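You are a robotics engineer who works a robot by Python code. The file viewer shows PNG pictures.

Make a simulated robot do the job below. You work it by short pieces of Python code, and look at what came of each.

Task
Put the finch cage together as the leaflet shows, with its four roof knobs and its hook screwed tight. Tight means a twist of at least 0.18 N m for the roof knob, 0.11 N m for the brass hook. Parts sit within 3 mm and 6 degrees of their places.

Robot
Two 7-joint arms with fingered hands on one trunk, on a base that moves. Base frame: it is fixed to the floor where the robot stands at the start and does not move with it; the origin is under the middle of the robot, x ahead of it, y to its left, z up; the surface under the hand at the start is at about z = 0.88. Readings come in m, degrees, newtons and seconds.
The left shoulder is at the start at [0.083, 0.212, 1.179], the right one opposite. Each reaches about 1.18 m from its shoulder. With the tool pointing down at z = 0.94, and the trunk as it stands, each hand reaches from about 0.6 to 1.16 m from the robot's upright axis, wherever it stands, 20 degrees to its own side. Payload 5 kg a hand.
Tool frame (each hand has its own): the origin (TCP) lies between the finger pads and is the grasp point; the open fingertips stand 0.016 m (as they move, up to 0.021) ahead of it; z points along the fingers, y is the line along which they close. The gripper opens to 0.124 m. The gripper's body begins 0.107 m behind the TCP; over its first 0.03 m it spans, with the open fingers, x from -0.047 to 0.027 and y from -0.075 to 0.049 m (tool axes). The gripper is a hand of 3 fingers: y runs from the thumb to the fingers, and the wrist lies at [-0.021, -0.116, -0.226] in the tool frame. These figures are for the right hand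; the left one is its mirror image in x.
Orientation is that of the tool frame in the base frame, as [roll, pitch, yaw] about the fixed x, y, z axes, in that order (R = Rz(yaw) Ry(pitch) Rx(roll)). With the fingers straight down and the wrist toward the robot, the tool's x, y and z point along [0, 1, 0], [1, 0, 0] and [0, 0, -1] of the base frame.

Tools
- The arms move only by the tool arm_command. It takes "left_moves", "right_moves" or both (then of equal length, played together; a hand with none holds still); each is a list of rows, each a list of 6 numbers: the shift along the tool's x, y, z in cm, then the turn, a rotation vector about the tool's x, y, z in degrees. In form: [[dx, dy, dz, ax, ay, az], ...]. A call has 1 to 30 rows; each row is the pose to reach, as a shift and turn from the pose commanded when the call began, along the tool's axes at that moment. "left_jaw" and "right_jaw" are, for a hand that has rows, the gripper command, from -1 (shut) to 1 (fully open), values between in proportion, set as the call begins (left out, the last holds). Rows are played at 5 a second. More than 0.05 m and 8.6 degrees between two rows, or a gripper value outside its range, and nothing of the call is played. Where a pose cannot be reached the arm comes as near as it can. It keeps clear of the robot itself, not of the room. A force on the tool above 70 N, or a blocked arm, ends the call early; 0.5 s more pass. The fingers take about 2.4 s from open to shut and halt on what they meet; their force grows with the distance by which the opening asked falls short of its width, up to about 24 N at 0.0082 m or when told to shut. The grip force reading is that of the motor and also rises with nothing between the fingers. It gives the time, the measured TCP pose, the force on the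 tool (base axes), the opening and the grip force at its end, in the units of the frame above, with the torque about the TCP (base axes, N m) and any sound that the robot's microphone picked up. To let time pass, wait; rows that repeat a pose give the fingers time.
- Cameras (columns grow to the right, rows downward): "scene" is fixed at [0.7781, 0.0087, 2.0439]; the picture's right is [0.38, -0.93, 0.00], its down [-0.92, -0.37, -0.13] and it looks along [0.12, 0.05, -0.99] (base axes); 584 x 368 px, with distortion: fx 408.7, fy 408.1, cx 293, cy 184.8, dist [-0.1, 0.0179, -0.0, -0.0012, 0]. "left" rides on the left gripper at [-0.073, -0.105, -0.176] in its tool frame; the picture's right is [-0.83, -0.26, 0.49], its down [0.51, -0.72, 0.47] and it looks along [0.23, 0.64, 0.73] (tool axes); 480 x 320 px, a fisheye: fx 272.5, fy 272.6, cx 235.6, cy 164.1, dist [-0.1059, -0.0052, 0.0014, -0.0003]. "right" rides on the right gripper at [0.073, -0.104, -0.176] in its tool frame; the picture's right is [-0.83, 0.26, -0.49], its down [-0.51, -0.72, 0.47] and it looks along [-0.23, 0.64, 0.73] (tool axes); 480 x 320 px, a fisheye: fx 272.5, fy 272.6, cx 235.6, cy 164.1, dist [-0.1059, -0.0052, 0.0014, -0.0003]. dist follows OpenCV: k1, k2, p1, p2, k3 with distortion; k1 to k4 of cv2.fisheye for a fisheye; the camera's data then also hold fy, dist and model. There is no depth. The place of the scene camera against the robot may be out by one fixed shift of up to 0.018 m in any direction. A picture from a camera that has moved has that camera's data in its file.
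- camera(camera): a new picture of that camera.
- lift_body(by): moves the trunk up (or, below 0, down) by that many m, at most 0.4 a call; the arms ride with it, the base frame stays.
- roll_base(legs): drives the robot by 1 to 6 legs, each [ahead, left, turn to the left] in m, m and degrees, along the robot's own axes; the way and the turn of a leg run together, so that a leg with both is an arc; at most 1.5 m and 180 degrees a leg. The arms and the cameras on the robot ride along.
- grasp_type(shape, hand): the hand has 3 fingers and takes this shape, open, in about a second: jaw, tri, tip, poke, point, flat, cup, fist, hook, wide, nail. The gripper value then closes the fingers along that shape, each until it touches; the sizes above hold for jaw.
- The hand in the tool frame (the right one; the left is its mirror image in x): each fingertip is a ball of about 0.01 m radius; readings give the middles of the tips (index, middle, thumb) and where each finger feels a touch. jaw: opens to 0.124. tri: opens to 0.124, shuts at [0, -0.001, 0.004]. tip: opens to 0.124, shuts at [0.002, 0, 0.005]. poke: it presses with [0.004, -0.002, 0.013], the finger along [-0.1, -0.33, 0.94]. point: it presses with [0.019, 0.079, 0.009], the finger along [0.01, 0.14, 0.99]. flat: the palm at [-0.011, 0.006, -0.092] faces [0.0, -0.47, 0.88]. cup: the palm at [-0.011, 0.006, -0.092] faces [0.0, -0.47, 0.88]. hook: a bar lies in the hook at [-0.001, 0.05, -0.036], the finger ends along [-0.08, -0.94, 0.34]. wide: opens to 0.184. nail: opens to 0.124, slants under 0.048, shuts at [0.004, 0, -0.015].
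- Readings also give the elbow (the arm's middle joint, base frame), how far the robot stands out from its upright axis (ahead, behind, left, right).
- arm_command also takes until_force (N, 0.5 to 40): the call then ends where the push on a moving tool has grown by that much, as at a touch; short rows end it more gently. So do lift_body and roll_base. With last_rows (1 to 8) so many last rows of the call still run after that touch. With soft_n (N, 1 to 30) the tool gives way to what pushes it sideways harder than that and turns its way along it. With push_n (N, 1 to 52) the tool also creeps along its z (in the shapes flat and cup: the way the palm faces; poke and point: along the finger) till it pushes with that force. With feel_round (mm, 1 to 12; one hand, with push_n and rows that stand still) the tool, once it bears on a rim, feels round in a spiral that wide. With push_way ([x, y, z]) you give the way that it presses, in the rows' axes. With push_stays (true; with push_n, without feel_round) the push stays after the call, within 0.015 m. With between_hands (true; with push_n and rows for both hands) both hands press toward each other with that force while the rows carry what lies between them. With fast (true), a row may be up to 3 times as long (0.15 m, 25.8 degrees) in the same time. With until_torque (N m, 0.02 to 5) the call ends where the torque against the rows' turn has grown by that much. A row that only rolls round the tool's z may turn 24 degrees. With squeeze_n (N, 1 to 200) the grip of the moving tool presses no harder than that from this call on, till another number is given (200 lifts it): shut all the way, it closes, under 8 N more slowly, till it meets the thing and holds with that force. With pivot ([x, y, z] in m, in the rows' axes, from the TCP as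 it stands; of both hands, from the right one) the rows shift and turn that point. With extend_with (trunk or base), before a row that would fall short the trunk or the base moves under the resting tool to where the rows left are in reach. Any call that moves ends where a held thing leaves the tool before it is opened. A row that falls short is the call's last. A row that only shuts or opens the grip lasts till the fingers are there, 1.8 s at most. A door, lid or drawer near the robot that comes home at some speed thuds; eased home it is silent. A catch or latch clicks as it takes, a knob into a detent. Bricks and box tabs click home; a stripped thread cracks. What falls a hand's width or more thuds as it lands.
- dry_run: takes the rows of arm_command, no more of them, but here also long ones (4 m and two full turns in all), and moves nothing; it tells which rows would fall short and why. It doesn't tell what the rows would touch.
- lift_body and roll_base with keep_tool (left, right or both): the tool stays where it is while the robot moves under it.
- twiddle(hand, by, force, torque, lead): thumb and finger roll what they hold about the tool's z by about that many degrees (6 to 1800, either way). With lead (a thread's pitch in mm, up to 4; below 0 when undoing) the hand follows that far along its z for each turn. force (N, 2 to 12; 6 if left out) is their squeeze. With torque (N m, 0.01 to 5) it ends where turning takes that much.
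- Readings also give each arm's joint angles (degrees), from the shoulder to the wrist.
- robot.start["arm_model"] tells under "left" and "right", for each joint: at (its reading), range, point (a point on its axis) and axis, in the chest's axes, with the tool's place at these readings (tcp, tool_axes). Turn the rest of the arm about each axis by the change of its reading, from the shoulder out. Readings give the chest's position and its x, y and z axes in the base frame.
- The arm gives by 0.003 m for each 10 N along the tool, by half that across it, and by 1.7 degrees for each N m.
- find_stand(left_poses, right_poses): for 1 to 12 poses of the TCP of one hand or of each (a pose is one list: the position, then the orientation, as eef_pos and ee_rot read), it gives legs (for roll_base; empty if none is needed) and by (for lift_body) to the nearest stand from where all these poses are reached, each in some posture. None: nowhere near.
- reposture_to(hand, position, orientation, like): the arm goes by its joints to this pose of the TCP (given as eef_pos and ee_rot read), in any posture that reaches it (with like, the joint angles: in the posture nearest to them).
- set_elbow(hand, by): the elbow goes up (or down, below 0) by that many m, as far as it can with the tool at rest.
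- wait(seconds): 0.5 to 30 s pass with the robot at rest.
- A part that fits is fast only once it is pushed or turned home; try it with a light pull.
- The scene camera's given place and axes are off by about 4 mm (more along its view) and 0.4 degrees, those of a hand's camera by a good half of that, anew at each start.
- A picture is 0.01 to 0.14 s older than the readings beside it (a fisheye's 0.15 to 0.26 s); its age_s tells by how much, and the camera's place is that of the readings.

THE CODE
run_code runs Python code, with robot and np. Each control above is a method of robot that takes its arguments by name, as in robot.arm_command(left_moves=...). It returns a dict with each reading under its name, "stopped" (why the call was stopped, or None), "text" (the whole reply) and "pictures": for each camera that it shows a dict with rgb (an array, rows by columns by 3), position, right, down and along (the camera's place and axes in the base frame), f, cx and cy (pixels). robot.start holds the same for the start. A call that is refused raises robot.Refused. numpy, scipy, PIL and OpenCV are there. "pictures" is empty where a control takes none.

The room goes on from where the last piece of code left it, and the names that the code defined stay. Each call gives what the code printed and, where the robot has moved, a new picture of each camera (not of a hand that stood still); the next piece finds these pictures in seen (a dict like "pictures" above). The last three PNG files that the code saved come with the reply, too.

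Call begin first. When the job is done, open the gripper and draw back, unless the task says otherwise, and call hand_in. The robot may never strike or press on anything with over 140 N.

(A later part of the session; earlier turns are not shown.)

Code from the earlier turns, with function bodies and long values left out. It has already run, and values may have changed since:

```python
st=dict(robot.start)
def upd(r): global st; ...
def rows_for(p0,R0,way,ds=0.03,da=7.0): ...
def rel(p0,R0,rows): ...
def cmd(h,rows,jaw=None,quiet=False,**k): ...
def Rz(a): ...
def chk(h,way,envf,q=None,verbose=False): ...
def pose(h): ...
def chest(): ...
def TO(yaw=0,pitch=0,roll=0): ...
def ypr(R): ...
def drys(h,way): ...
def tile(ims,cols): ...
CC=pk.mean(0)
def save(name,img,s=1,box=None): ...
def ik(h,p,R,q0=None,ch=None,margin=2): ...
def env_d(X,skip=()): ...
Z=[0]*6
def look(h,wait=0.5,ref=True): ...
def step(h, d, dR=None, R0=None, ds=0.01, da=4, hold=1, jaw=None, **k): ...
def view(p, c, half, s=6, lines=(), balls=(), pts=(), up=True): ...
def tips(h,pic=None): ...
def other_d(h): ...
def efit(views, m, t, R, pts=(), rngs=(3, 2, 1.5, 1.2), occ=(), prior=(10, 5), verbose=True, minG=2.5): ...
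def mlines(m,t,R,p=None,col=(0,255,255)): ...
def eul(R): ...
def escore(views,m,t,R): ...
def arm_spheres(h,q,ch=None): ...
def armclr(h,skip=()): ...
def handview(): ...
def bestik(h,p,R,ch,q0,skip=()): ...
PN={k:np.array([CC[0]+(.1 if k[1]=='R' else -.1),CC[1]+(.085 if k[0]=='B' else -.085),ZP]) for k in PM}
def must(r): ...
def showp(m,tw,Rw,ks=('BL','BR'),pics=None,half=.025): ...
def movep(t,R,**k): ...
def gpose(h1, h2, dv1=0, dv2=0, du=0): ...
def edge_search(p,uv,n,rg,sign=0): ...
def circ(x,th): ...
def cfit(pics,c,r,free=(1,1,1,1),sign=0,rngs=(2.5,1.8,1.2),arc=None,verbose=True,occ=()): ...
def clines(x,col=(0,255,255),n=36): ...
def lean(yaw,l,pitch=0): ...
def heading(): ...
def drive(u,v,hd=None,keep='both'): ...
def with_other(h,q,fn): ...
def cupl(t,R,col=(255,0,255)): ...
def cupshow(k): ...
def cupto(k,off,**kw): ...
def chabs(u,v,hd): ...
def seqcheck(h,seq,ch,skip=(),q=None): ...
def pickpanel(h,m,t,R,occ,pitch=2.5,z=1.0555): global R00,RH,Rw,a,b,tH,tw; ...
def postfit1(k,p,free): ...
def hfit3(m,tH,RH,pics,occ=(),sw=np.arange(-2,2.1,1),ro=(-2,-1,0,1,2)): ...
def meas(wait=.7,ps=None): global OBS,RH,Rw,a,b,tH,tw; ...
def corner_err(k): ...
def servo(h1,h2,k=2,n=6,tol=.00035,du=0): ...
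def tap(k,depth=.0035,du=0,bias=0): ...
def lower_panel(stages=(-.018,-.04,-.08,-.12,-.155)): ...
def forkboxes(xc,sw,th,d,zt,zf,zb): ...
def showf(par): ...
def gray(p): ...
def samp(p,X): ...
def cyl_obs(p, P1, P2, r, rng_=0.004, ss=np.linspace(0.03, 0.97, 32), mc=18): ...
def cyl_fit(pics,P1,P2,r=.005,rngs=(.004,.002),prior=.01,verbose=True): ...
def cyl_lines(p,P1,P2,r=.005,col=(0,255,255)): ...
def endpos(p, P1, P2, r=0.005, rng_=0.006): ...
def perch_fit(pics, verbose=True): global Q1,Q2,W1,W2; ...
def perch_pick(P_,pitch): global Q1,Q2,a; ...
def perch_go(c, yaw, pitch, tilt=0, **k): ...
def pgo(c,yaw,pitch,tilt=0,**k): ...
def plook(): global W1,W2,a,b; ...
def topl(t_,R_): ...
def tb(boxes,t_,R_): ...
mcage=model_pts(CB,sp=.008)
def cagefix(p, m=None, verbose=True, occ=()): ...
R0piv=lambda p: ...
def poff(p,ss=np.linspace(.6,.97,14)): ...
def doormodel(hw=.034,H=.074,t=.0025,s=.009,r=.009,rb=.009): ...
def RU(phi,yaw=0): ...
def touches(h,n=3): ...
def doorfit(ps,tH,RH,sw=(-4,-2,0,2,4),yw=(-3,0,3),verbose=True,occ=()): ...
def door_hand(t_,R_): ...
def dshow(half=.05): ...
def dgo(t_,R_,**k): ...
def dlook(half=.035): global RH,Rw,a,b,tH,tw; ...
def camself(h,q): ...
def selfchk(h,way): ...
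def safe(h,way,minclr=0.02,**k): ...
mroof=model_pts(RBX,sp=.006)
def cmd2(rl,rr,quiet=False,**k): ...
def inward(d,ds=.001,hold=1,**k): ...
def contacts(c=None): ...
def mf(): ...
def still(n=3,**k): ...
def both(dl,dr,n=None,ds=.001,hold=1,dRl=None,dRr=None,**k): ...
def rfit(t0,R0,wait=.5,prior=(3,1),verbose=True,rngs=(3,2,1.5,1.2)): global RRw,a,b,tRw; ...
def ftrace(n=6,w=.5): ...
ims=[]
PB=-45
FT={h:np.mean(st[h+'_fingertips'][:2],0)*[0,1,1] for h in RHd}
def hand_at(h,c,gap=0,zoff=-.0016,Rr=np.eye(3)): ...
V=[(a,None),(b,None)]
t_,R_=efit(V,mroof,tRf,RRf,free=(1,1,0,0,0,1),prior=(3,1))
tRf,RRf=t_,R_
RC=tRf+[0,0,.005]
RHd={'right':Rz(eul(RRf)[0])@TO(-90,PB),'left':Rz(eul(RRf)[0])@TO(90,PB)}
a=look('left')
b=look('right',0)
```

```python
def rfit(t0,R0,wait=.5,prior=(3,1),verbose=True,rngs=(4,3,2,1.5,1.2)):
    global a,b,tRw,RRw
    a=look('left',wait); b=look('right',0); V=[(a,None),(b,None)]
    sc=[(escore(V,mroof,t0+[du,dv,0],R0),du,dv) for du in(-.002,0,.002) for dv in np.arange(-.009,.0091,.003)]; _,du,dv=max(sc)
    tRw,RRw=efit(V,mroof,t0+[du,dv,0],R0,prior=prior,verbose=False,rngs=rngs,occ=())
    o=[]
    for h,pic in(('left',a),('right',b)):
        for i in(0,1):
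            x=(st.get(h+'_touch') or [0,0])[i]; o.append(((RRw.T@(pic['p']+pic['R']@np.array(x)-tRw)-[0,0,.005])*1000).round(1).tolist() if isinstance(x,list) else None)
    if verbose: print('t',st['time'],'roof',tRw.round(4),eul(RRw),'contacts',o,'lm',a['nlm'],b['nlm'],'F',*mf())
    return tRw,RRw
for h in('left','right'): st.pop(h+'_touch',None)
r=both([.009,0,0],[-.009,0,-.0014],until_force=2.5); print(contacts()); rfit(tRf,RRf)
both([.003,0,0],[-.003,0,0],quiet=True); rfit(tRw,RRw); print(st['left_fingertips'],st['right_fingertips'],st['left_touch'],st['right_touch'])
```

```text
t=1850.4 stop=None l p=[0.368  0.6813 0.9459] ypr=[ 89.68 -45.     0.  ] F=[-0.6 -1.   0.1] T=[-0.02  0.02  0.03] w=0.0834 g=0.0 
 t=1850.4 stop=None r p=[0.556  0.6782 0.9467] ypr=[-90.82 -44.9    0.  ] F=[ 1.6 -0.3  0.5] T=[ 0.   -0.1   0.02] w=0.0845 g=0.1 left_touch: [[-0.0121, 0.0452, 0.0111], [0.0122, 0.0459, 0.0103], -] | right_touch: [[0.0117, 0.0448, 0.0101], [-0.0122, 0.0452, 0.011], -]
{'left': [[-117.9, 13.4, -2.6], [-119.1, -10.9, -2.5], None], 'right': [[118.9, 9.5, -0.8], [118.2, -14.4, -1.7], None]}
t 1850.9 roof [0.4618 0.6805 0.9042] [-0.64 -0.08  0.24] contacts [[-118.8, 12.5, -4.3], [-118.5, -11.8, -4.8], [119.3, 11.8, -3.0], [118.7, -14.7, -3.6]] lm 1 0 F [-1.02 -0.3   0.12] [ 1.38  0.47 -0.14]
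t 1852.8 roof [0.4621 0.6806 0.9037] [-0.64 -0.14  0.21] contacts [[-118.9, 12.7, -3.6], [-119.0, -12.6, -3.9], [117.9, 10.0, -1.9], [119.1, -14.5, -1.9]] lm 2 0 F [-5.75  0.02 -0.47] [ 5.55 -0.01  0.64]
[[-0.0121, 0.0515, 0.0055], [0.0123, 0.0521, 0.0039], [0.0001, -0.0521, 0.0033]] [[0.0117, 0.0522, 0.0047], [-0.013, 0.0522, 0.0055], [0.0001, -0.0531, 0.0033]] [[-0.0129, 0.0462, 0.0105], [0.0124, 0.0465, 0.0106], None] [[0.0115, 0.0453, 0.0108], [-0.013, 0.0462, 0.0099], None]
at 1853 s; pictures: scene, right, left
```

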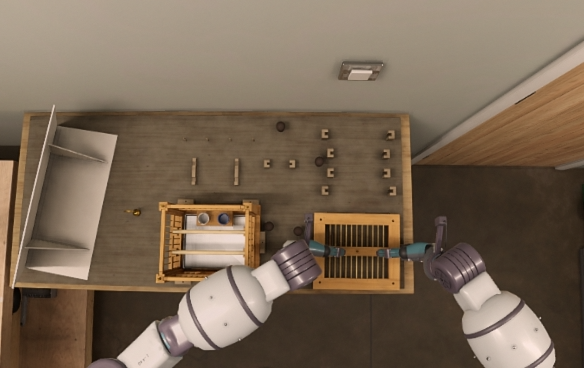

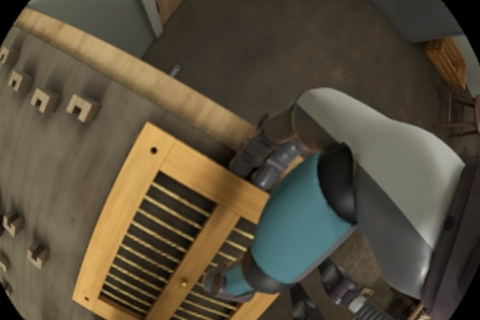

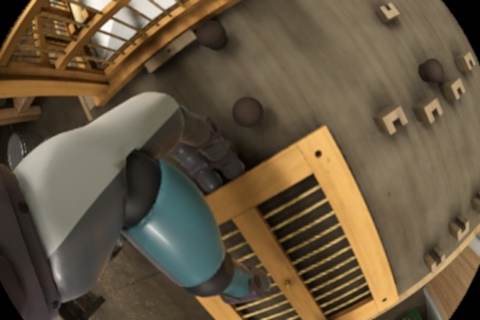

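```python
both([-.0035,0,0],[.0035,0,0],quiet=True); both([0,-.0005,.0014],[0,.0015,0],quiet=True)
both([.0095,0,0],[-.0095,0,0],quiet=True); rfit(tRw,RRw)
both([0,0,.005],[0,0,.005],quiet=True); rfit(tRw+[0,0,.004],RRw)
for i in range(6): rfit(tRw,RRw,wait=1.5); print('    ',[(np.array(st[h+'_fingertips'][i])*1000).round(1).tolist() for h in('left','right') for i in(0,1)])
```

```text
t 1858.6 roof [0.4621 0.6813 0.9045] [-0.43 -0.04  0.1 ] contacts [[-117.5, 12.6, -2.8], [-118.5, -11.5, -2.1], [118.7, 11.1, -3.5], [117.8, -13.3, -3.5]] lm 1 0 F [-14.59  -0.12  -0.03] [14.94 -0.59 -0.1 ]
t 1860.8 roof [0.4626 0.6815 0.9093] [-0.5   0.27 -0.36] contacts [[-118.6, 12.1, -1.5], [-118.2, -11.5, -1.5], [118.0, 10.9, -6.0], [118.8, -13.4, -4.6]] lm 1 0 F [-16.11   0.02  -0.85] [16.44 -0.38 -1.01]
t 1862.3 roof [0.4623 0.6815 0.9092] [-0.56  0.22 -0.28] contacts [[-118.7, 12.6, -1.8], [-118.4, -12.0, -1.5], [118.9, 11.5, -5.5], [118.8, -13.0, -5.2]] lm 1 0 F [-16.5    0.29  -0.81] [16.69 -0.34 -0.72]
     [[-12.0, 50.9, 5.2], [11.7, 50.8, 4.8], [13.4, 52.1, 5.2], [-12.0, 52.9, 4.7]]
t 1863.8 roof [0.4624 0.6814 0.9096] [-0.54 -0.33 -0.58] contacts [[-118.5, 12.3, -1.5], [-118.3, -12.1, -1.3], [118.6, 10.3, -5.4], [118.3, -13.1, -4.7]] lm 1 0 F [-16.13   0.09  -0.92] [16.28 -0.38 -0.62]
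     [[-12.0, 50.9, 5.2], [11.7, 50.8, 4.8], [12.1, 51.0, 4.9], [-12.0, 52.9, 4.7]]
t 1865.3 roof [0.4624 0.6813 0.9085] [-0.67  0.81 -0.04] contacts [[-118.1, 12.0, -0.4], [-119.5, -12.0, -2.4], [117.8, 11.1, -3.2], [118.8, -13.9, -3.6]] lm 1 0 F [-16.18   0.15  -0.65] [15.96 -0.21 -1.07]
     [[-12.0, 50.9, 5.2], [11.5, 51.9, 4.8], [12.1, 51.0, 4.9], [-13.5, 51.2, 5.0]]
t 1866.8 roof [0.4625 0.6816 0.9099] [-0.33 -0.5  -0.76] contacts [[-119.5, 12.4, -0.5], [-119.0, -12.3, -0.4], [117.7, 11.2, -5.8], [117.6, -13.8, -7.2]] lm 1 0 F [-16.41   0.23  -0.95] [16.25 -0.2  -0.79]
     [[-12.0, 50.9, 5.2], [12.3, 50.7, 3.9], [12.7, 51.1, 5.1], [-12.5, 50.8, 4.6]]
t 1868.3 roof [0.4627 0.6817 0.9093] [-0.71 -0.01 -0.05] contacts [[-119.4, 11.8, -2.1], [-119.0, -12.3, -1.6], [117.7, 10.8, -5.0], [118.6, -13.6, -4.4]] lm 1 0 F [-16.26   0.38  -1.04] [16.33 -0.42 -0.94]
     [[-12.0, 50.9, 5.2], [10.9, 50.2, 4.3], [11.5, 51.6, 4.6], [-12.2, 51.7, 4.8]]
t 1869.8 roof [0.4624 0.6814 0.9092] [-0.56 -0.03 -0.39] contacts [[-117.9, 12.5, -1.4], [-118.2, -11.8, -1.9], [118.3, 11.1, -4.3], [118.5, -13.3, -4.8]] lm 1 0 F [-16.6    0.31  -0.63] [16.48 -0.3  -1.16]
     [[-12.0, 50.9, 5.2], [10.9, 50.2, 4.3], [12.3, 51.9, 5.9], [-12.2, 51.7, 4.8]]
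at 1870 s; pictures: scene, right, left
```

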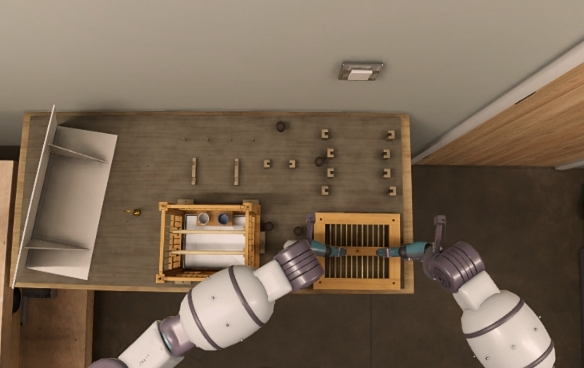

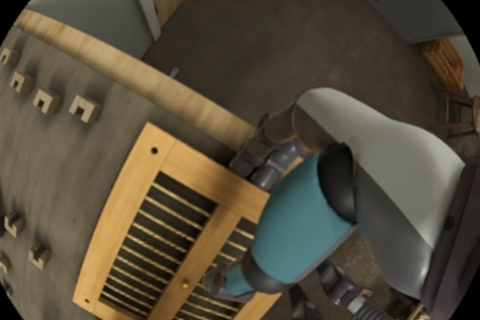

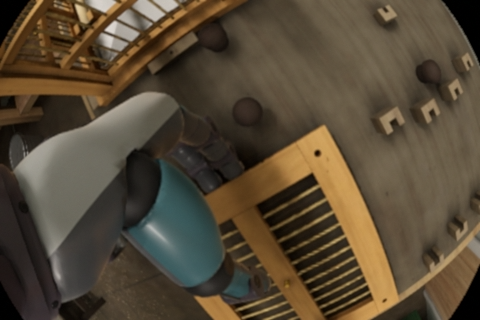

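```python
def normals():
    o=[]
    for h in('left','right'):
        for i in(0,1):
            d=np.array(st[h+'_touch'][i])-np.array(st[h+'_fingertips'][i]); o.append(round(np.degrees(np.arctan2(-d[1],d[2]))-45))
    return o
for i in range(3): still(2); print(normals())
both([0,0,-.005],[0,0,-.005],quiet=True); both([-.0095,0,0],[.0095,0,0],ds=.002,quiet=True); both([0,0,-.0004],[0,0,.0014],quiet=True)
both([.0098,0,0],[-.0098,0,0],quiet=True); rfit(tRw-[0,0,.005],RRw); print(normals())
D=np.array([CC[0],CC[1],1.118])-tRw
for h in('left','right'):
    p_,R_=pose(h); w=[(p_+[0,0,D[2]+.005],R_),(p_+D+[0,0,.005],R_),(p_+D-[0,0,.047],R_)]
    print(h,chk(h,w,lambda X:env_d(X)),selfchk(h,w)[0].min(),drys(h,w))
    q=np.array(st[h+'_joint angles']); mm=[]
    for pp,RRr in rows_for(p_,R_,w,.04): q,_,_=ik(h,pp,RRr,q); X_,r_=arm_spheres(h,q); d=env_d(X_)-r_; mm.append((d[:3].min().round(3),d[3:].min().round(3),int(q[5]),int(q[6])))
    print([tuple(float(x) for x in m) for m in mm])
```

```text
t 1870.4 F [-16.17   0.62  -0.94] [16.31 -0.05 -0.35] {'left': [[-117.6, 14.7, 4.7], [-117.4, -8.4, 2.4], None], 'right': [[118.8, 11.6, 1.4], [117.9, -12.9, 1.7], None]} tips x [-0.012, 0.0001, 0.0123, 0.0001]
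[17, 5, 8, 2]
t 1871.3 F [-15.95   0.42  -0.79] [15.84 -0.17 -1.21] {'left': [[-117.4, 16.8, 3.0], [-118.9, -9.0, 1.5], None], 'right': [[117.4, 10.9, 2.1], [117.9, -12.7, 1.5], None]} tips x [-0.0129, 0.0001, 0.0123, 0.0001]
[2, -2, 12, 0]
t 1872.1 F [-16.1   -0.12  -0.61] [16.59 -0.02 -1.02] {'left': [[-117.5, 15.4, 3.3], [-117.1, -9.7, 3.8], None], 'right': [[118.3, 11.4, 0.5], [118.4, -11.9, 1.1], None]} tips x [-0.0122, 0.0001, 0.0123, 0.0001]
[-1, -2, 1, -2]
t 1879.7 roof [0.4624 0.6813 0.9062] [-0.26  1.24 -1.31] contacts [[-118.1, 12.7, -2.1], [-118.3, -11.8, -1.9], [118.1, 10.4, -6.2], [117.8, -14.0, -5.8]] lm 1 0 F [-14.48  -0.92   1.97] [14.73  0.12 -0.55]
[3, -4, 10, 5]
left ((np.float64(0.009), 0), np.float64(0.0), array([ 80.,  52., -65.,  87.,  84., -96., 123.])) 0.097 ['every row is in reach', 'left fingertips at the last pose, as now bent (base frame): [[0.653, 0.299, 1.062], [0.63, 0.29, 1.062], [0.667, 0.226, 1.138]]']
[(0.029, 0.034, -87.0, 149.0), (0.052, 0.063, -90.0, 150.0), (0.083, 0.08, -92.0, 151.0), (0.117, 0.092, -95.0, 152.0), (0.144, 0.109, -97.0, 152.0), (0.152, 0.125, -99.0, 153.0), (0.117, 0.094, -99.0, 151.0), (0.083, 0.069, -99.0, 149.0), (0.055, 0.056, -100.0, 146.0), (0.042, 0.056, -100.0, 144.0), (0.045, 0.069, -100.0, 141.0), (0.066, 0.084, -100.0, 138.0), (0.072, 0.068, -100.0, 135.0), (0.054, 0.056, -100.0, 131.0), (0.042, 0.057, -100.0, 127.0), (0.045, 0.07, -100.0, 124.0), (0.023, 0.05, -98.0, 123.0), (0.009, 0.034, -96.0, 123.0)]
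right ((np.float64(0.008), 1), np.float64(0.0), array([ 94.,  17., -85.,  79.,  88., -87., 150.])) 0.101 ['right hand would fall short: row 2, 3 (row 2: the arm would meet the other arm; short by 0.223 m and 0.0 degrees; the last pose is in reach with the trunk moved by -0.05 m; with extend_with the robot looks for a place from which the rows are in reach)', 'right fingertips at the last pose, as now bent (base frame): [[0.736, 0.073, 1.079], [0.713, 0.064, 1.079], [0.699, 0.138, 1.154]]']
[(0.039, 0.053, -79.0, 123.0), (0.075, 0.089, -81.0, 123.0), (0.111, 0.126, -84.0, 124.0), (0.148, 0.162, -87.0, 124.0), (0.184, 0.198, -89.0, 125.0), (0.22, 0.234, -92.0, 125.0), (0.22, 0.234, -92.0, 129.0), (0.22, 0.234, -92.0, 132.0), (0.22, 0.234, -91.0, 135.0), (0.206, 0.234, -91.0, 138.0), (0.176, 0.212, -91.0, 141.0), (0.151, 0.185, -91.0, 143.0), (0.13, 0.159, -90.0, 145.0), (0.099, 0.126, -90.0, 147.0), (0.068, 0.095, -90.0, 149.0), (0.046, 0.07, -90.0, 150.0), (0.022, 0.05, -88.0, 150.0), (0.008, 0.033, -87.0, 150.0)]
at 1880 s; pictures: scene, right, left
```

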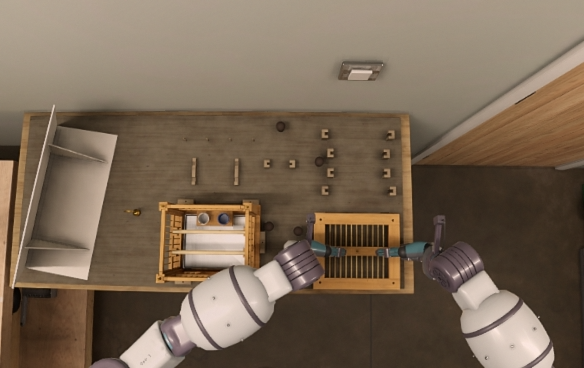

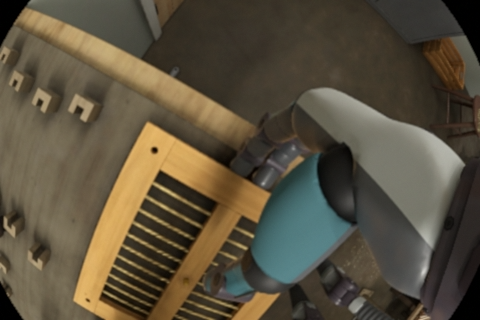

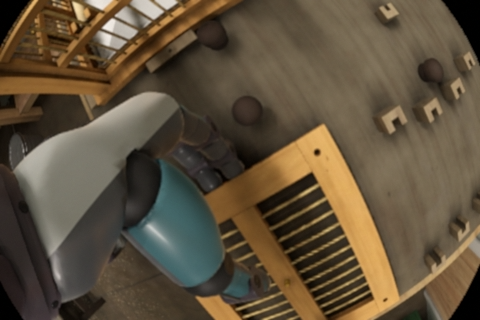

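```python
def avgc(n=5,c=None):
    C=[];N=[]
    for i in range(n):
        cmd2([Z]*2,[Z]*2,quiet=True); o=contacts(c); C.append([o[h][j] for h in('left','right') for j in(0,1)]); N.append(normals())
    print(np.mean(C,0).round(1).tolist(),'normals',np.mean(N,0).round(),mf())
avgc()
a=look('left'); b=look('right',0)
for V in([(a,None)],[(b,None)],[(a,None),(b,None)]):
    t_,R_=efit(V,mroof,np.r_[tRw[:2],.9037],Rz(-.4),prior=(3,1),verbose=True); print(t_,eul(R_))
save('v0.png',tile([view(a,RC,(.14,.14),3.2,mlines(mroof,t_,R_,a)),view(b,RC,(.14,.14),3.2,mlines(mroof,t_,R_,b))],2))
```

```text
[[-116.6, 14.4, -1.8], [-116.9, -9.8, -1.7], [117.0, 12.3, -1.0], [117.3, -12.2, -0.1]] normals [ 1. -1. -3.  2.] (array([-15.91,   0.18,  -0.11]), array([15.9 , -0.24, -0.85]))
efit n [260] med px 0.2 d [ 0.8  -0.01  0.13 -0.19 -0.06 -0.06] sd [0.09 0.04 0.14 0.12 0.11 0.04]
[0.4632 0.6813 0.9038] [-0.46 -0.19 -0.06]
efit n [255] med px 0.2 d [-1.16  0.14  0.98 -0.39 -0.03 -0.02] sd [0.07 0.03 0.13 0.11 0.1  0.03]
[0.4612 0.6814 0.9047] [-0.42 -0.39 -0.03]
efit n [200, 193] med px 0.19 d [-0.1   0.12  1.06  0.07  0.17 -0.  ] sd [0.07 0.03 0.09 0.07 0.05 0.03]
[0.4622 0.6814 0.9048] [-0.4   0.07  0.17]
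at 1884 s; pictures: scene, v0.png
```

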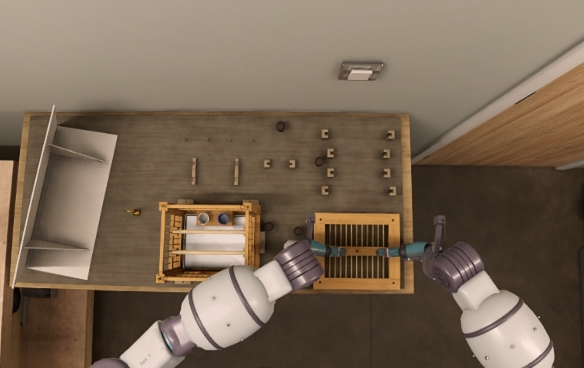

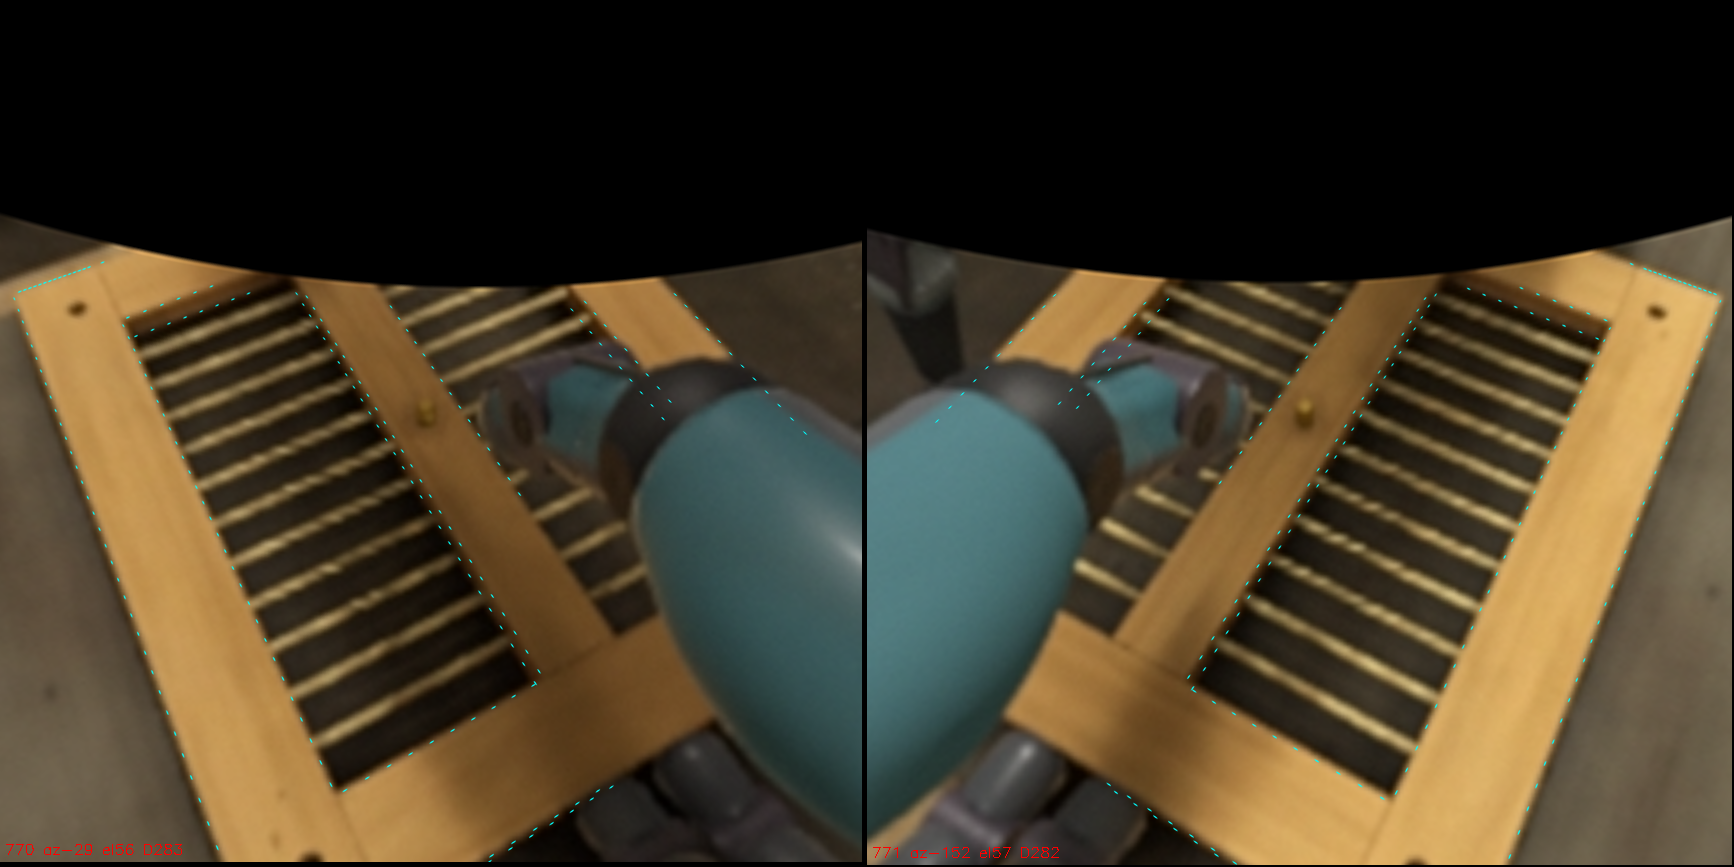

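```python
print(pose('left')[0],ypr(pose('left')[1]),pose('right')[0],ypr(pose('right')[1]))
RCm={'left':Rz(-.68)@TO(90,PB),'right':Rz(-.68)@TO(-90,PB)}   # commanded orientations
def carry(dl,dr=None,n=12,yaw=0,dry=False,hold=1,**k):
    dl=np.array(dl,float); dr=dl if dr is None else np.array(dr,float); out=[]; mid=(pose('left')[0]+pose('right')[0])/2
    for h,d in(('left',dl),('right',dr)):
        R0=RCm[h]; e=pose(h)[0]-mid; rows=[]
        for i in range(1,n+1+hold):
            s_=min(i,n)/n; s_=s_*s_*(3-2*s_) if n>5 else s_; dR=Rz(yaw*s_); rows.append((d*s_+dR@e-e,dR@R0))
        out.append(rel(np.zeros(3),R0,rows))
    if dry: return robot.dry_run(left_moves=out[0],right_moves=out[1])['text']
    r=cmd2(*out,**k)
    if yaw and not r['stopped']:
        for h in RCm: RCm[h]=Rz(yaw)@RCm[h]
    return r
rows={h:rel(np.zeros(3),RCm[h],[(np.array(d),RCm[h]) for d in([0,0,.22],[-.384,.02,.22],[-.384,.02,.167])]) for h in RCm}
print(robot.dry_run(left_moves=rows['left'],right_moves=rows['right'])['text'])
must(carry([0,0,.04],n=8,hold=3)); print(mf(),normals()); rfit(np.array([.4622,.6814,.9445]),Rz(-.4))
```

```text
[0.3715 0.6821 0.9462] [ 89.68 -43.8   -0.14] [0.5523 0.681  0.9475] [-91.02 -43.8   -0.14]
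every row is in reach
left fingertips at the last pose, as now bent (base frame): [[0.649, 0.294, 1.072], [0.626, 0.285, 1.072], [0.664, 0.222, 1.148]]
right fingertips at the last pose, as now bent (base frame): [[0.735, 0.077, 1.075], [0.713, 0.069, 1.075], [0.699, 0.141, 1.149]]
t=1886.8 stop=None l p=[0.3716 0.6821 0.9869] ypr=[ 89.78 -43.8   -0.14] F=[-15.9  -0.   -1.1] T=[0.01 0.6  0.  ] w=0.0836 g=0.1 
 t=1886.8 stop=None r p=[0.5538 0.6807 0.9869] ypr=[-91.01 -43.9   -0.28] F=[16.6 -0.6 -1.1] T=[-0.   -0.59  0.04] w=0.0853 g=0.0 left_mean force: [-5.63, 14.93, -1.19] | left_touch: [[-0.0122, 0.047, 0.0098], [0.0119, 0.0476, 0.0106], -] | right_mean force: [5.63, -14.98, -0.87] | right_touch: [[0.0121, 0.0473, 0.0102], [-0.0121, 0.0471, 0.0102], -]
(array([-15.96,   0.16,  -1.19]), array([16.  , -0.17, -0.87])) [1, -8, -4, -3]
t 1887.3 roof [0.4622 0.6818 0.9447] [-0.19 -0.89 -0.17] contacts [[-118.1, 13.2, -2.8], [-117.2, -11.1, -2.9], [118.0, 10.1, -2.3], [118.5, -14.0, -2.4]] lm 1 0 F [-16.2    0.16  -0.97] [16.51 -0.33 -0.84]
at 1887 s; pictures: scene, right, left
```

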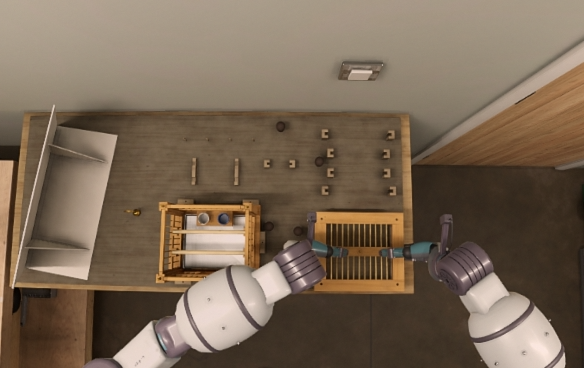

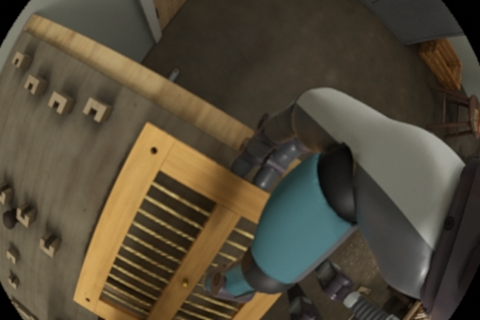

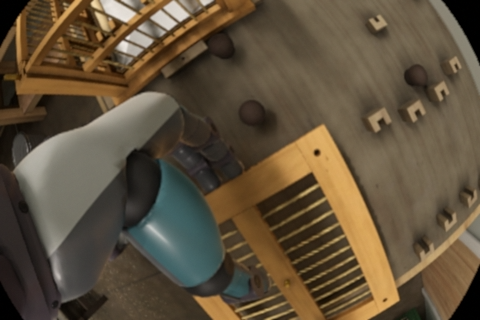

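```python
RCm={'left':TO(89.65,PB),'right':TO(-90.85,PB)}
must(carry([0,0,.178],n=18,hold=2,quiet=True)); rfit(tRw+[0,0,.178],RRw); print(normals(),pose('left')[0],pose('right')[0],st['left_joint angles'],st['right_joint angles'])
assert abs(eul(RRw)[1])<3 and abs(eul(RRw)[2])<2 and mf()[1][0]>12
must(carry([-.10,.005,0],n=12,hold=2,quiet=True)); rfit(tRw+[-.10,.005,0],RRw); print(normals(),pose('left')[0],pose('right')[0])
```

```text
t 1892.3 roof [0.4612 0.6817 1.1234] [-0.29 -0.64 -0.23] contacts [[-117.6, 13.7, -3.0], [-117.7, -12.0, -3.3], [117.8, 11.6, -2.4], [118.8, -13.3, -1.4]] lm 2 0 F [-15.72  -0.07  -0.68] [15.8  -0.25 -0.9 ]
[1, 1, 1, 4] [0.3701 0.6819 1.1656] [0.5527 0.6803 1.1674] [88.3, 20.7, -69.7, 85.2, 81.4, -99.2, 153.4] [95.3, 51.7, -80.1, 88.2, 93.1, -93.0, 125.9]
t 1896.1 roof [0.3615 0.687  1.1235] [-0.29  0.87 -0.05] contacts [[-118.4, 12.6, -3.1], [-117.9, -12.6, -3.3], [117.8, 10.2, -3.2], [118.6, -14.5, -2.6]] lm 2 1 F [-16.22   0.28  -1.21] [16.36 -0.3  -1.08]
[2, -7, 3, 5] [0.2702 0.6884 1.1642] [0.4537 0.6858 1.1657]
at 1896 s; pictures: scene, right, left
```

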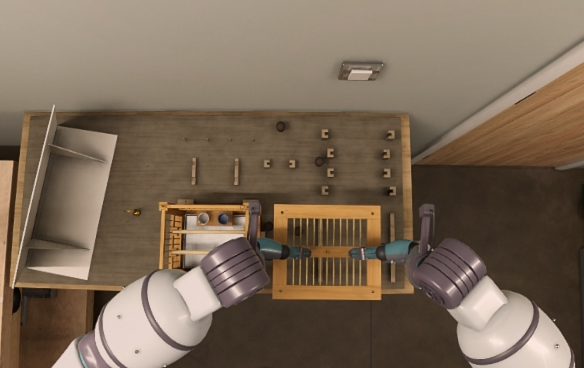

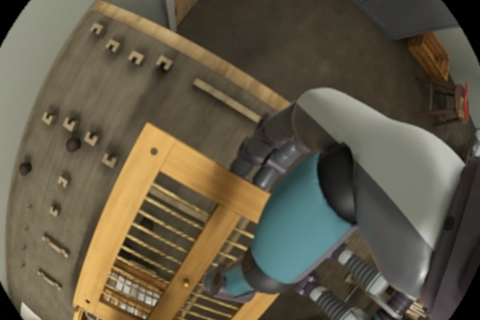

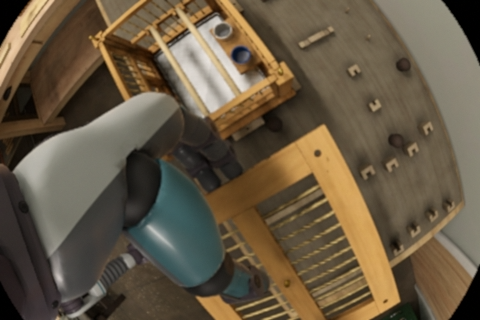

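```python
d=np.array([CC[0],CC[1],1.1235])-tRw
must(carry(d,n=24,hold=2,quiet=True)); rfit(tRw+d,RRw); print(normals(),pose('left')[0],pose('right')[0],st['left_joint angles'],st['right_joint angles'])
HOLES={k:(PN[k]-CC)*[1,1,0] for k in PN}
def rshow():
    ims=[]
    for p in(a,b):
        L=mlines(mroof,tRw,RRw,p,(255,0,255))+mlines(mcage,CC,np.eye(3),p)
        ims.append(view(p,[CC[0]+(-.05 if p is a else .05),CC[1]+.03,1.085],(.12,.12),3.8,L,[(tRw+RRw@(HOLES[k]+[0,0,.01]),.003) for k in HOLES],[PN[k]+[0,0,.022] for k in PN]))
    save('v0.png',tile(ims,2))
rshow()
```

```text
t 1902.5 roof [0.0778 0.7018 1.1221] [-0.23 -0.53 -0.68] contacts [[-117.8, 12.3, -2.1], [-118.4, -11.7, -1.7], [118.4, 11.0, -3.4], [118.3, -13.9, -3.4]] lm 1 3 F [-16.45   0.28  -1.24] [16.77 -0.45 -0.8 ]
[2, -3, -5, -6] [-0.0129  0.7015  1.1631] [0.1676 0.7008 1.1655] [84.4, 52.1, -63.9, 86.7, 85.8, -100.0, 124.2] [97.6, 17.3, -83.2, 79.1, 90.9, -90.2, 150.9]
at 1902 s; pictures: scene, right, left, v0.png
```

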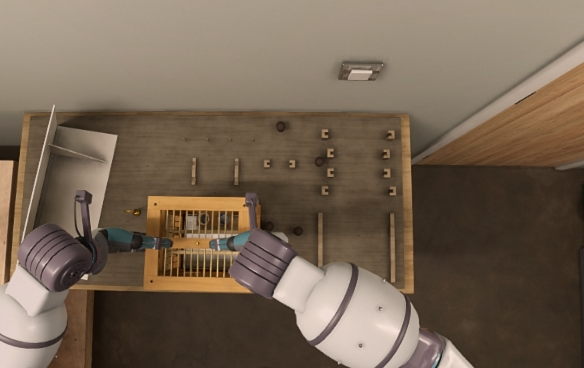

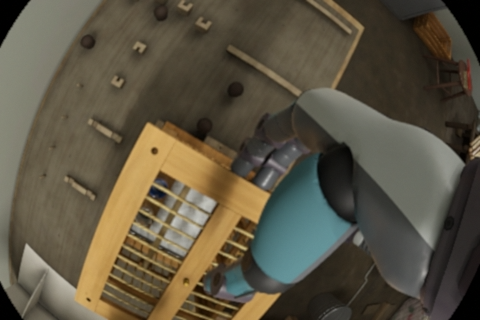

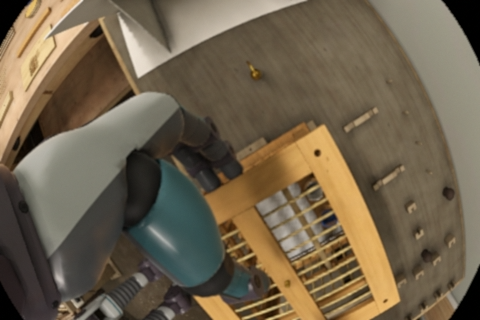

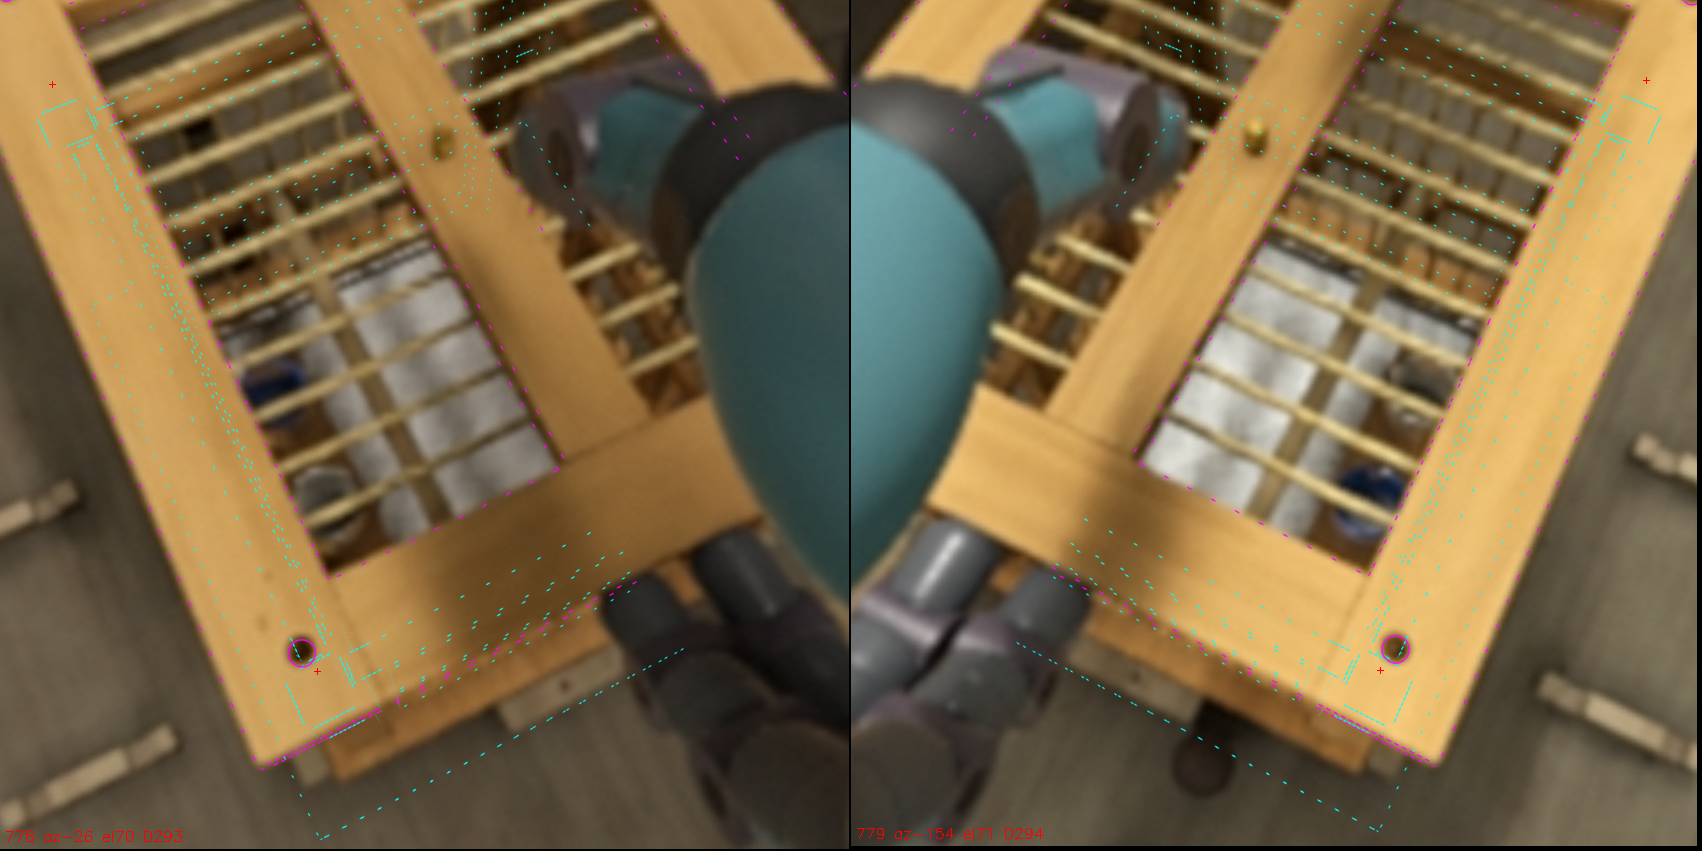

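```python
def rmove(z,du=0,dv=0,dyaw=0,level=True,**k):
    d=np.array([CC[0]+du,CC[1]+dv,z])-tRw; e=eul(RRw); dz=(pose('right')[0][2]-pose('left')[0][2])/2*.7 if level else 0
    return carry(d+[0,0,dz],d-[0,0,dz],yaw=(dyaw-e[0]),**k),d
def hshow():
    ims=[]
    for p,k in((a,'BL'),(b,'BR'),(a,'BR'),(b,'BL')):
        c=tRw+RRw@(HOLES[k]+[0,0,.01]); ims.append(view(p,c,.012,20*np.linalg.norm(p['position']-c)/.25,(),[(c,.003)],[PN[k]+[0,0,.021],c-[0,0,.01]]))
    save('v0.png',tile(ims,4))
r,d=rmove(1.098,n=8,hold=2,until_force=1.5,quiet=True); rfit(tRw+d,RRw); hshow()
```

```text
t 1905.5 roof [0.0778 0.7032 1.0983] [-0.01  0.35 -0.3 ] contacts [[-118.2, 12.0, -2.4], [-117.5, -12.4, -2.8], [119.0, 11.0, -2.9], [118.9, -12.9, -2.0]] lm 1 2 F [-16.16   0.58  -0.84] [16.34 -0.13 -0.78]
at 1905 s; pictures: scene, right, left, v0.png
```

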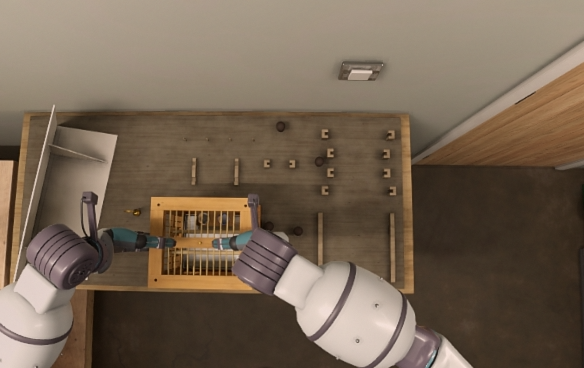

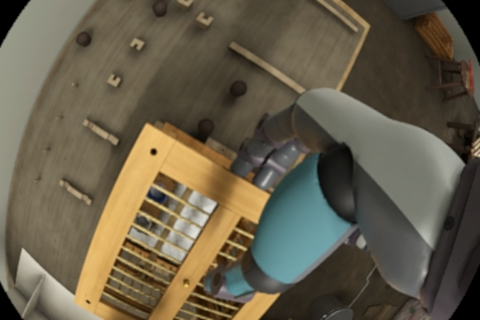

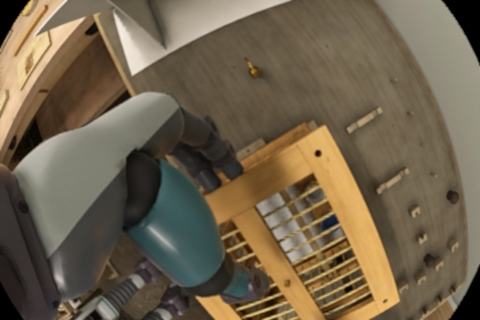

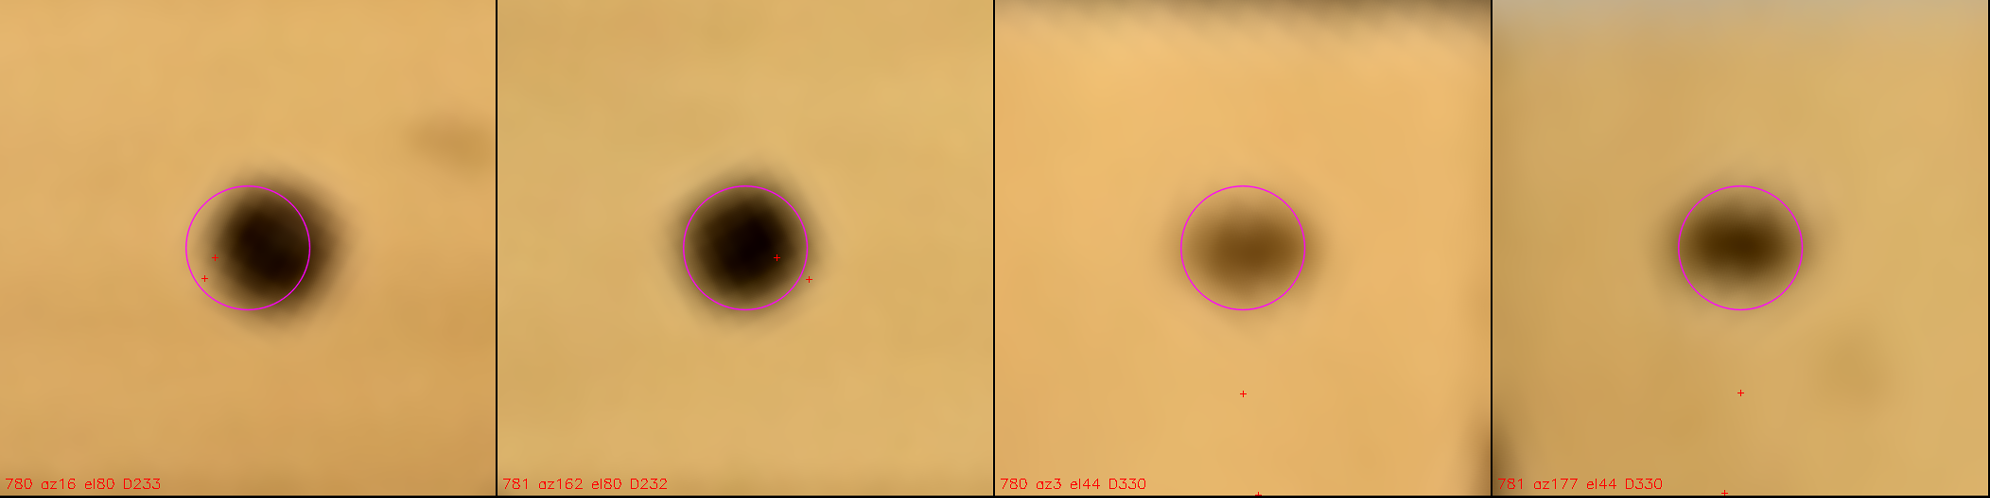

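```python
import inspect
print(tRw, eul(RRw))
```

```text
[0.0778 0.7032 1.0983] [-0.01  0.35 -0.3 ]
at 1905 s; pictures: none, as the robot has not moved
```

```python
print(pose('left')[0],pose('right')[0],mf())
r,d=rmove(1.087,dv=-.0003,n=10,until_force=2.0,hold=2)
print(r['stopped'],d)
print(pose('left')[0],pose('right')[0])
rfit(tRw+d,RRw); rshow()
```

```text
[-0.0135  0.7033  1.139 ] [0.1697 0.7034 1.1411] (array([-16.16,   0.58,  -0.84]), array([16.34, -0.13, -0.78]))
t=1908.4 stop=None l p=[-0.012   0.7023  1.1294] ypr=[ 90.28 -43.9    0.14] F=[-17.3  -0.5  -0.8] T=[0.03 0.61 0.03] w=0.0825 g=0.1 
 t=1908.4 stop=None r p=[0.1713 0.702  1.1283] ypr=[-91.02 -43.7   -0.14] F=[18.  -0.8 -1.1] T=[-0.03 -0.68  0.11] w=0.0846 g=0.0 left_mean force: [-5.79, 15.79, -0.88] | left_touch: [[-0.0123, 0.0457, 0.0103], [0.0128, 0.0457, 0.0096], -] | right_mean force: [5.79, -15.56, -1.11] | right_touch: [[0.0123, 0.0452, 0.0103], [-0.0122, 0.0475, 0.0087], -]
None [ 0.0005 -0.0011 -0.0113]
[-0.012   0.7023  1.1294] [0.1713 0.702  1.1283]
t 1908.9 roof [0.0789 0.7019 1.0867] [ 0.13 -0.03  0.14] contacts [[-117.3, 12.2, -2.0], [-118.0, -12.3, -2.3], [118.4, 11.1, -2.4], [118.6, -13.3, -3.0]] lm 1 1 F [-16.77   0.74  -0.53] [17.14 -0.04 -0.86]
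at 1909 s; pictures: scene, right, left, v0.png
```

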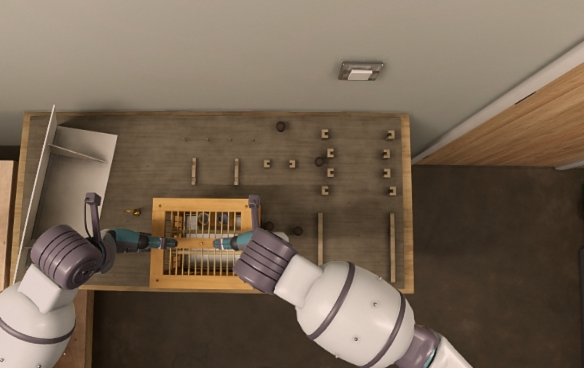

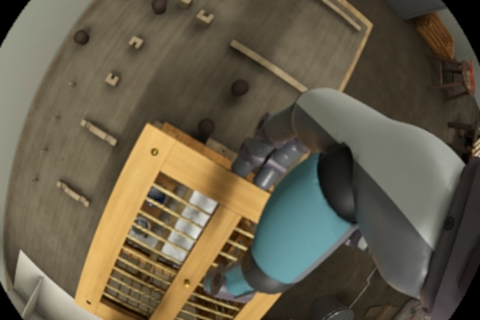

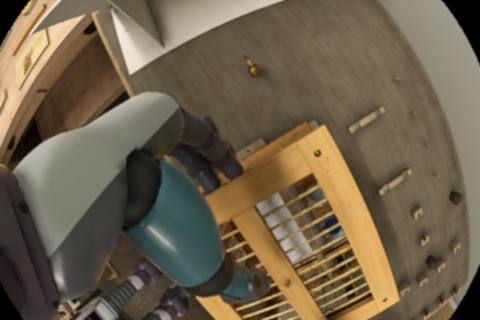

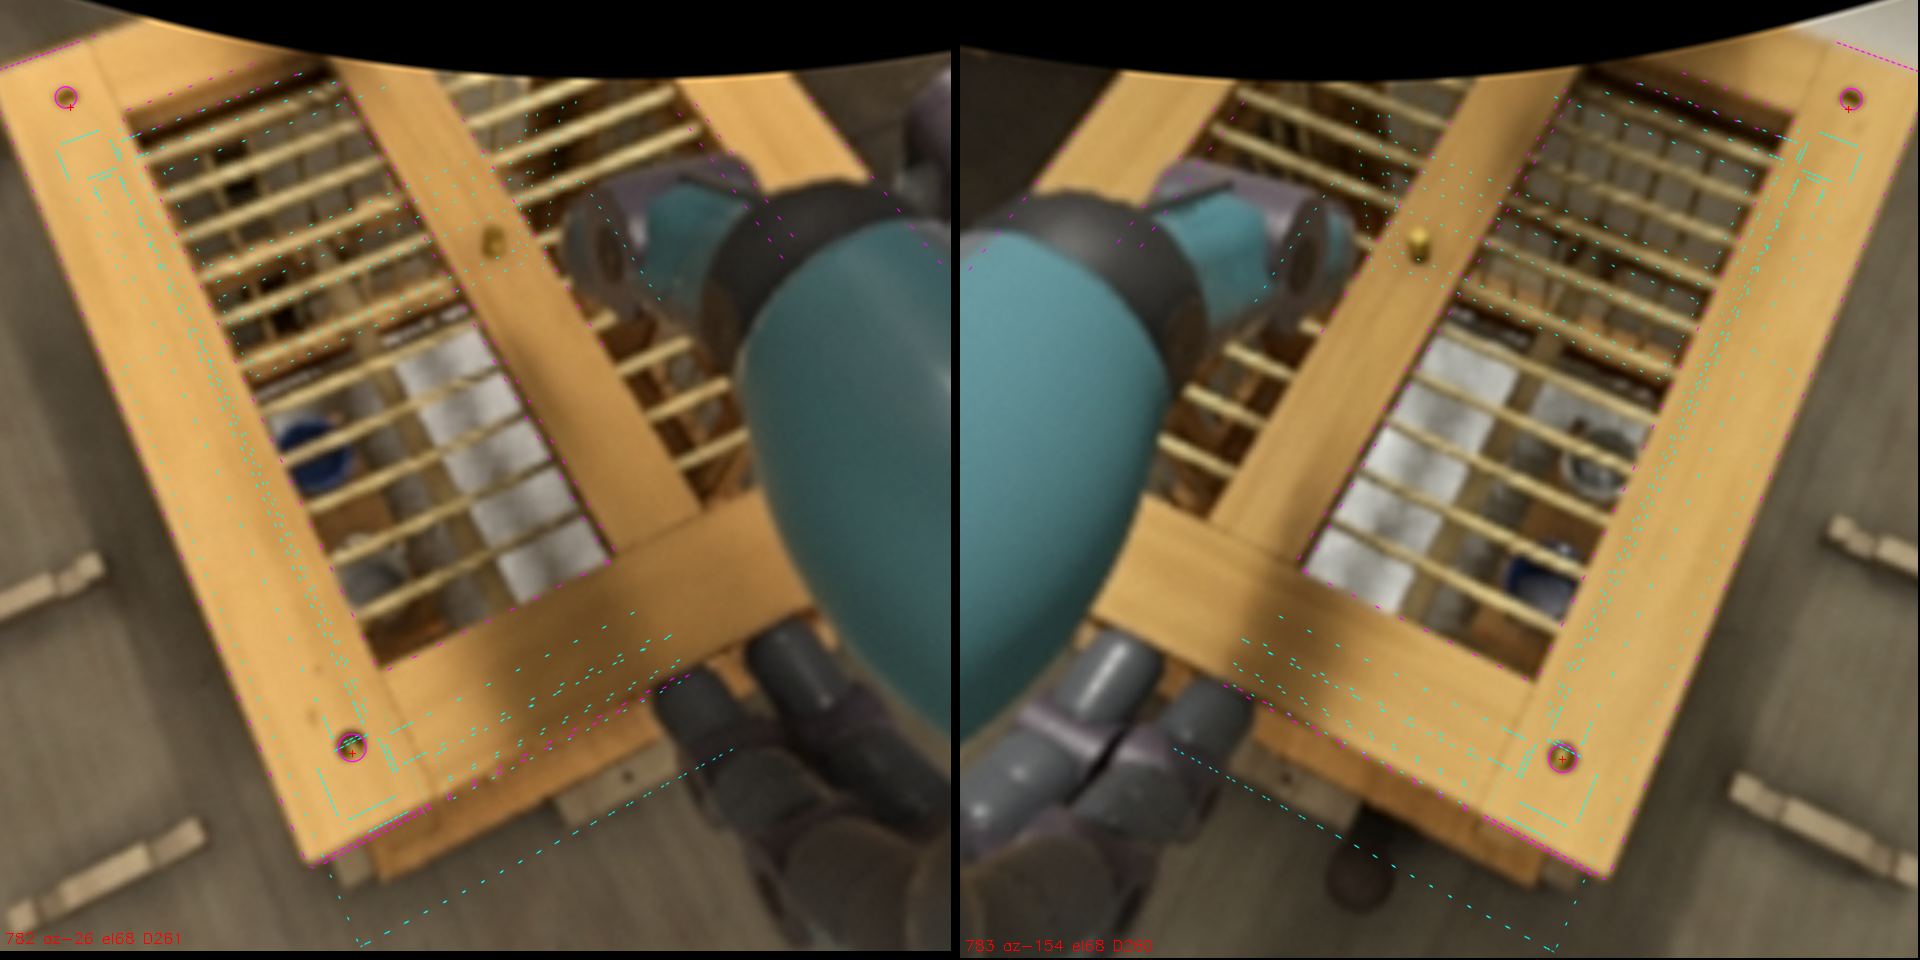

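```python
r,d=rmove(1.0735,du=.0003,dv=-.0003,dyaw=.1,n=10,until_force=3.0,hold=2)
print(r['stopped'],d)
print(pose('left')[0],pose('right')[0])
rfit(tRw+d,RRw); rshow()
```

```text
t=1911.6 stop=None l p=[-0.0126  0.7017  1.1167] ypr=[ 90.18 -44.     0.  ] F=[-15.9  -0.3  -1. ] T=[0.07 0.59 0.03] w=0.0833 g=0.0 
 t=1911.6 stop=None r p=[0.1697 0.701  1.1151] ypr=[-90.92 -43.7   -0.14] F=[17.   0.2  0.3] T=[-0.03 -0.68  0.12] w=0.0846 g=0.0 left_mean force: [-5.31, 15.55, -0.2] | left_touch: [[-0.0123, 0.0475, 0.0105], [0.0125, 0.0472, 0.0095], -] | right_mean force: [5.43, -15.72, -0.51] | right_touch: [[0.0116, 0.0465, 0.0098], [-0.0137, 0.0466, 0.0097], -]
None [-0.0003  0.0001 -0.0132]
[-0.0126  0.7017  1.1167] [0.1697 0.701  1.1151]
t 1912.1 roof [0.0778 0.7016 1.0742] [0.07 0.47 0.57] contacts [[-117.7, 13.0, -3.5], [-117.5, -11.6, -4.5], [118.6, 11.3, -2.1], [119.4, -14.2, -2.5]] lm 1 2 F [-16.45   0.51  -0.39] [16.25 -0.32  0.47]
at 1912 s; pictures: scene, right, left, v0.png
```

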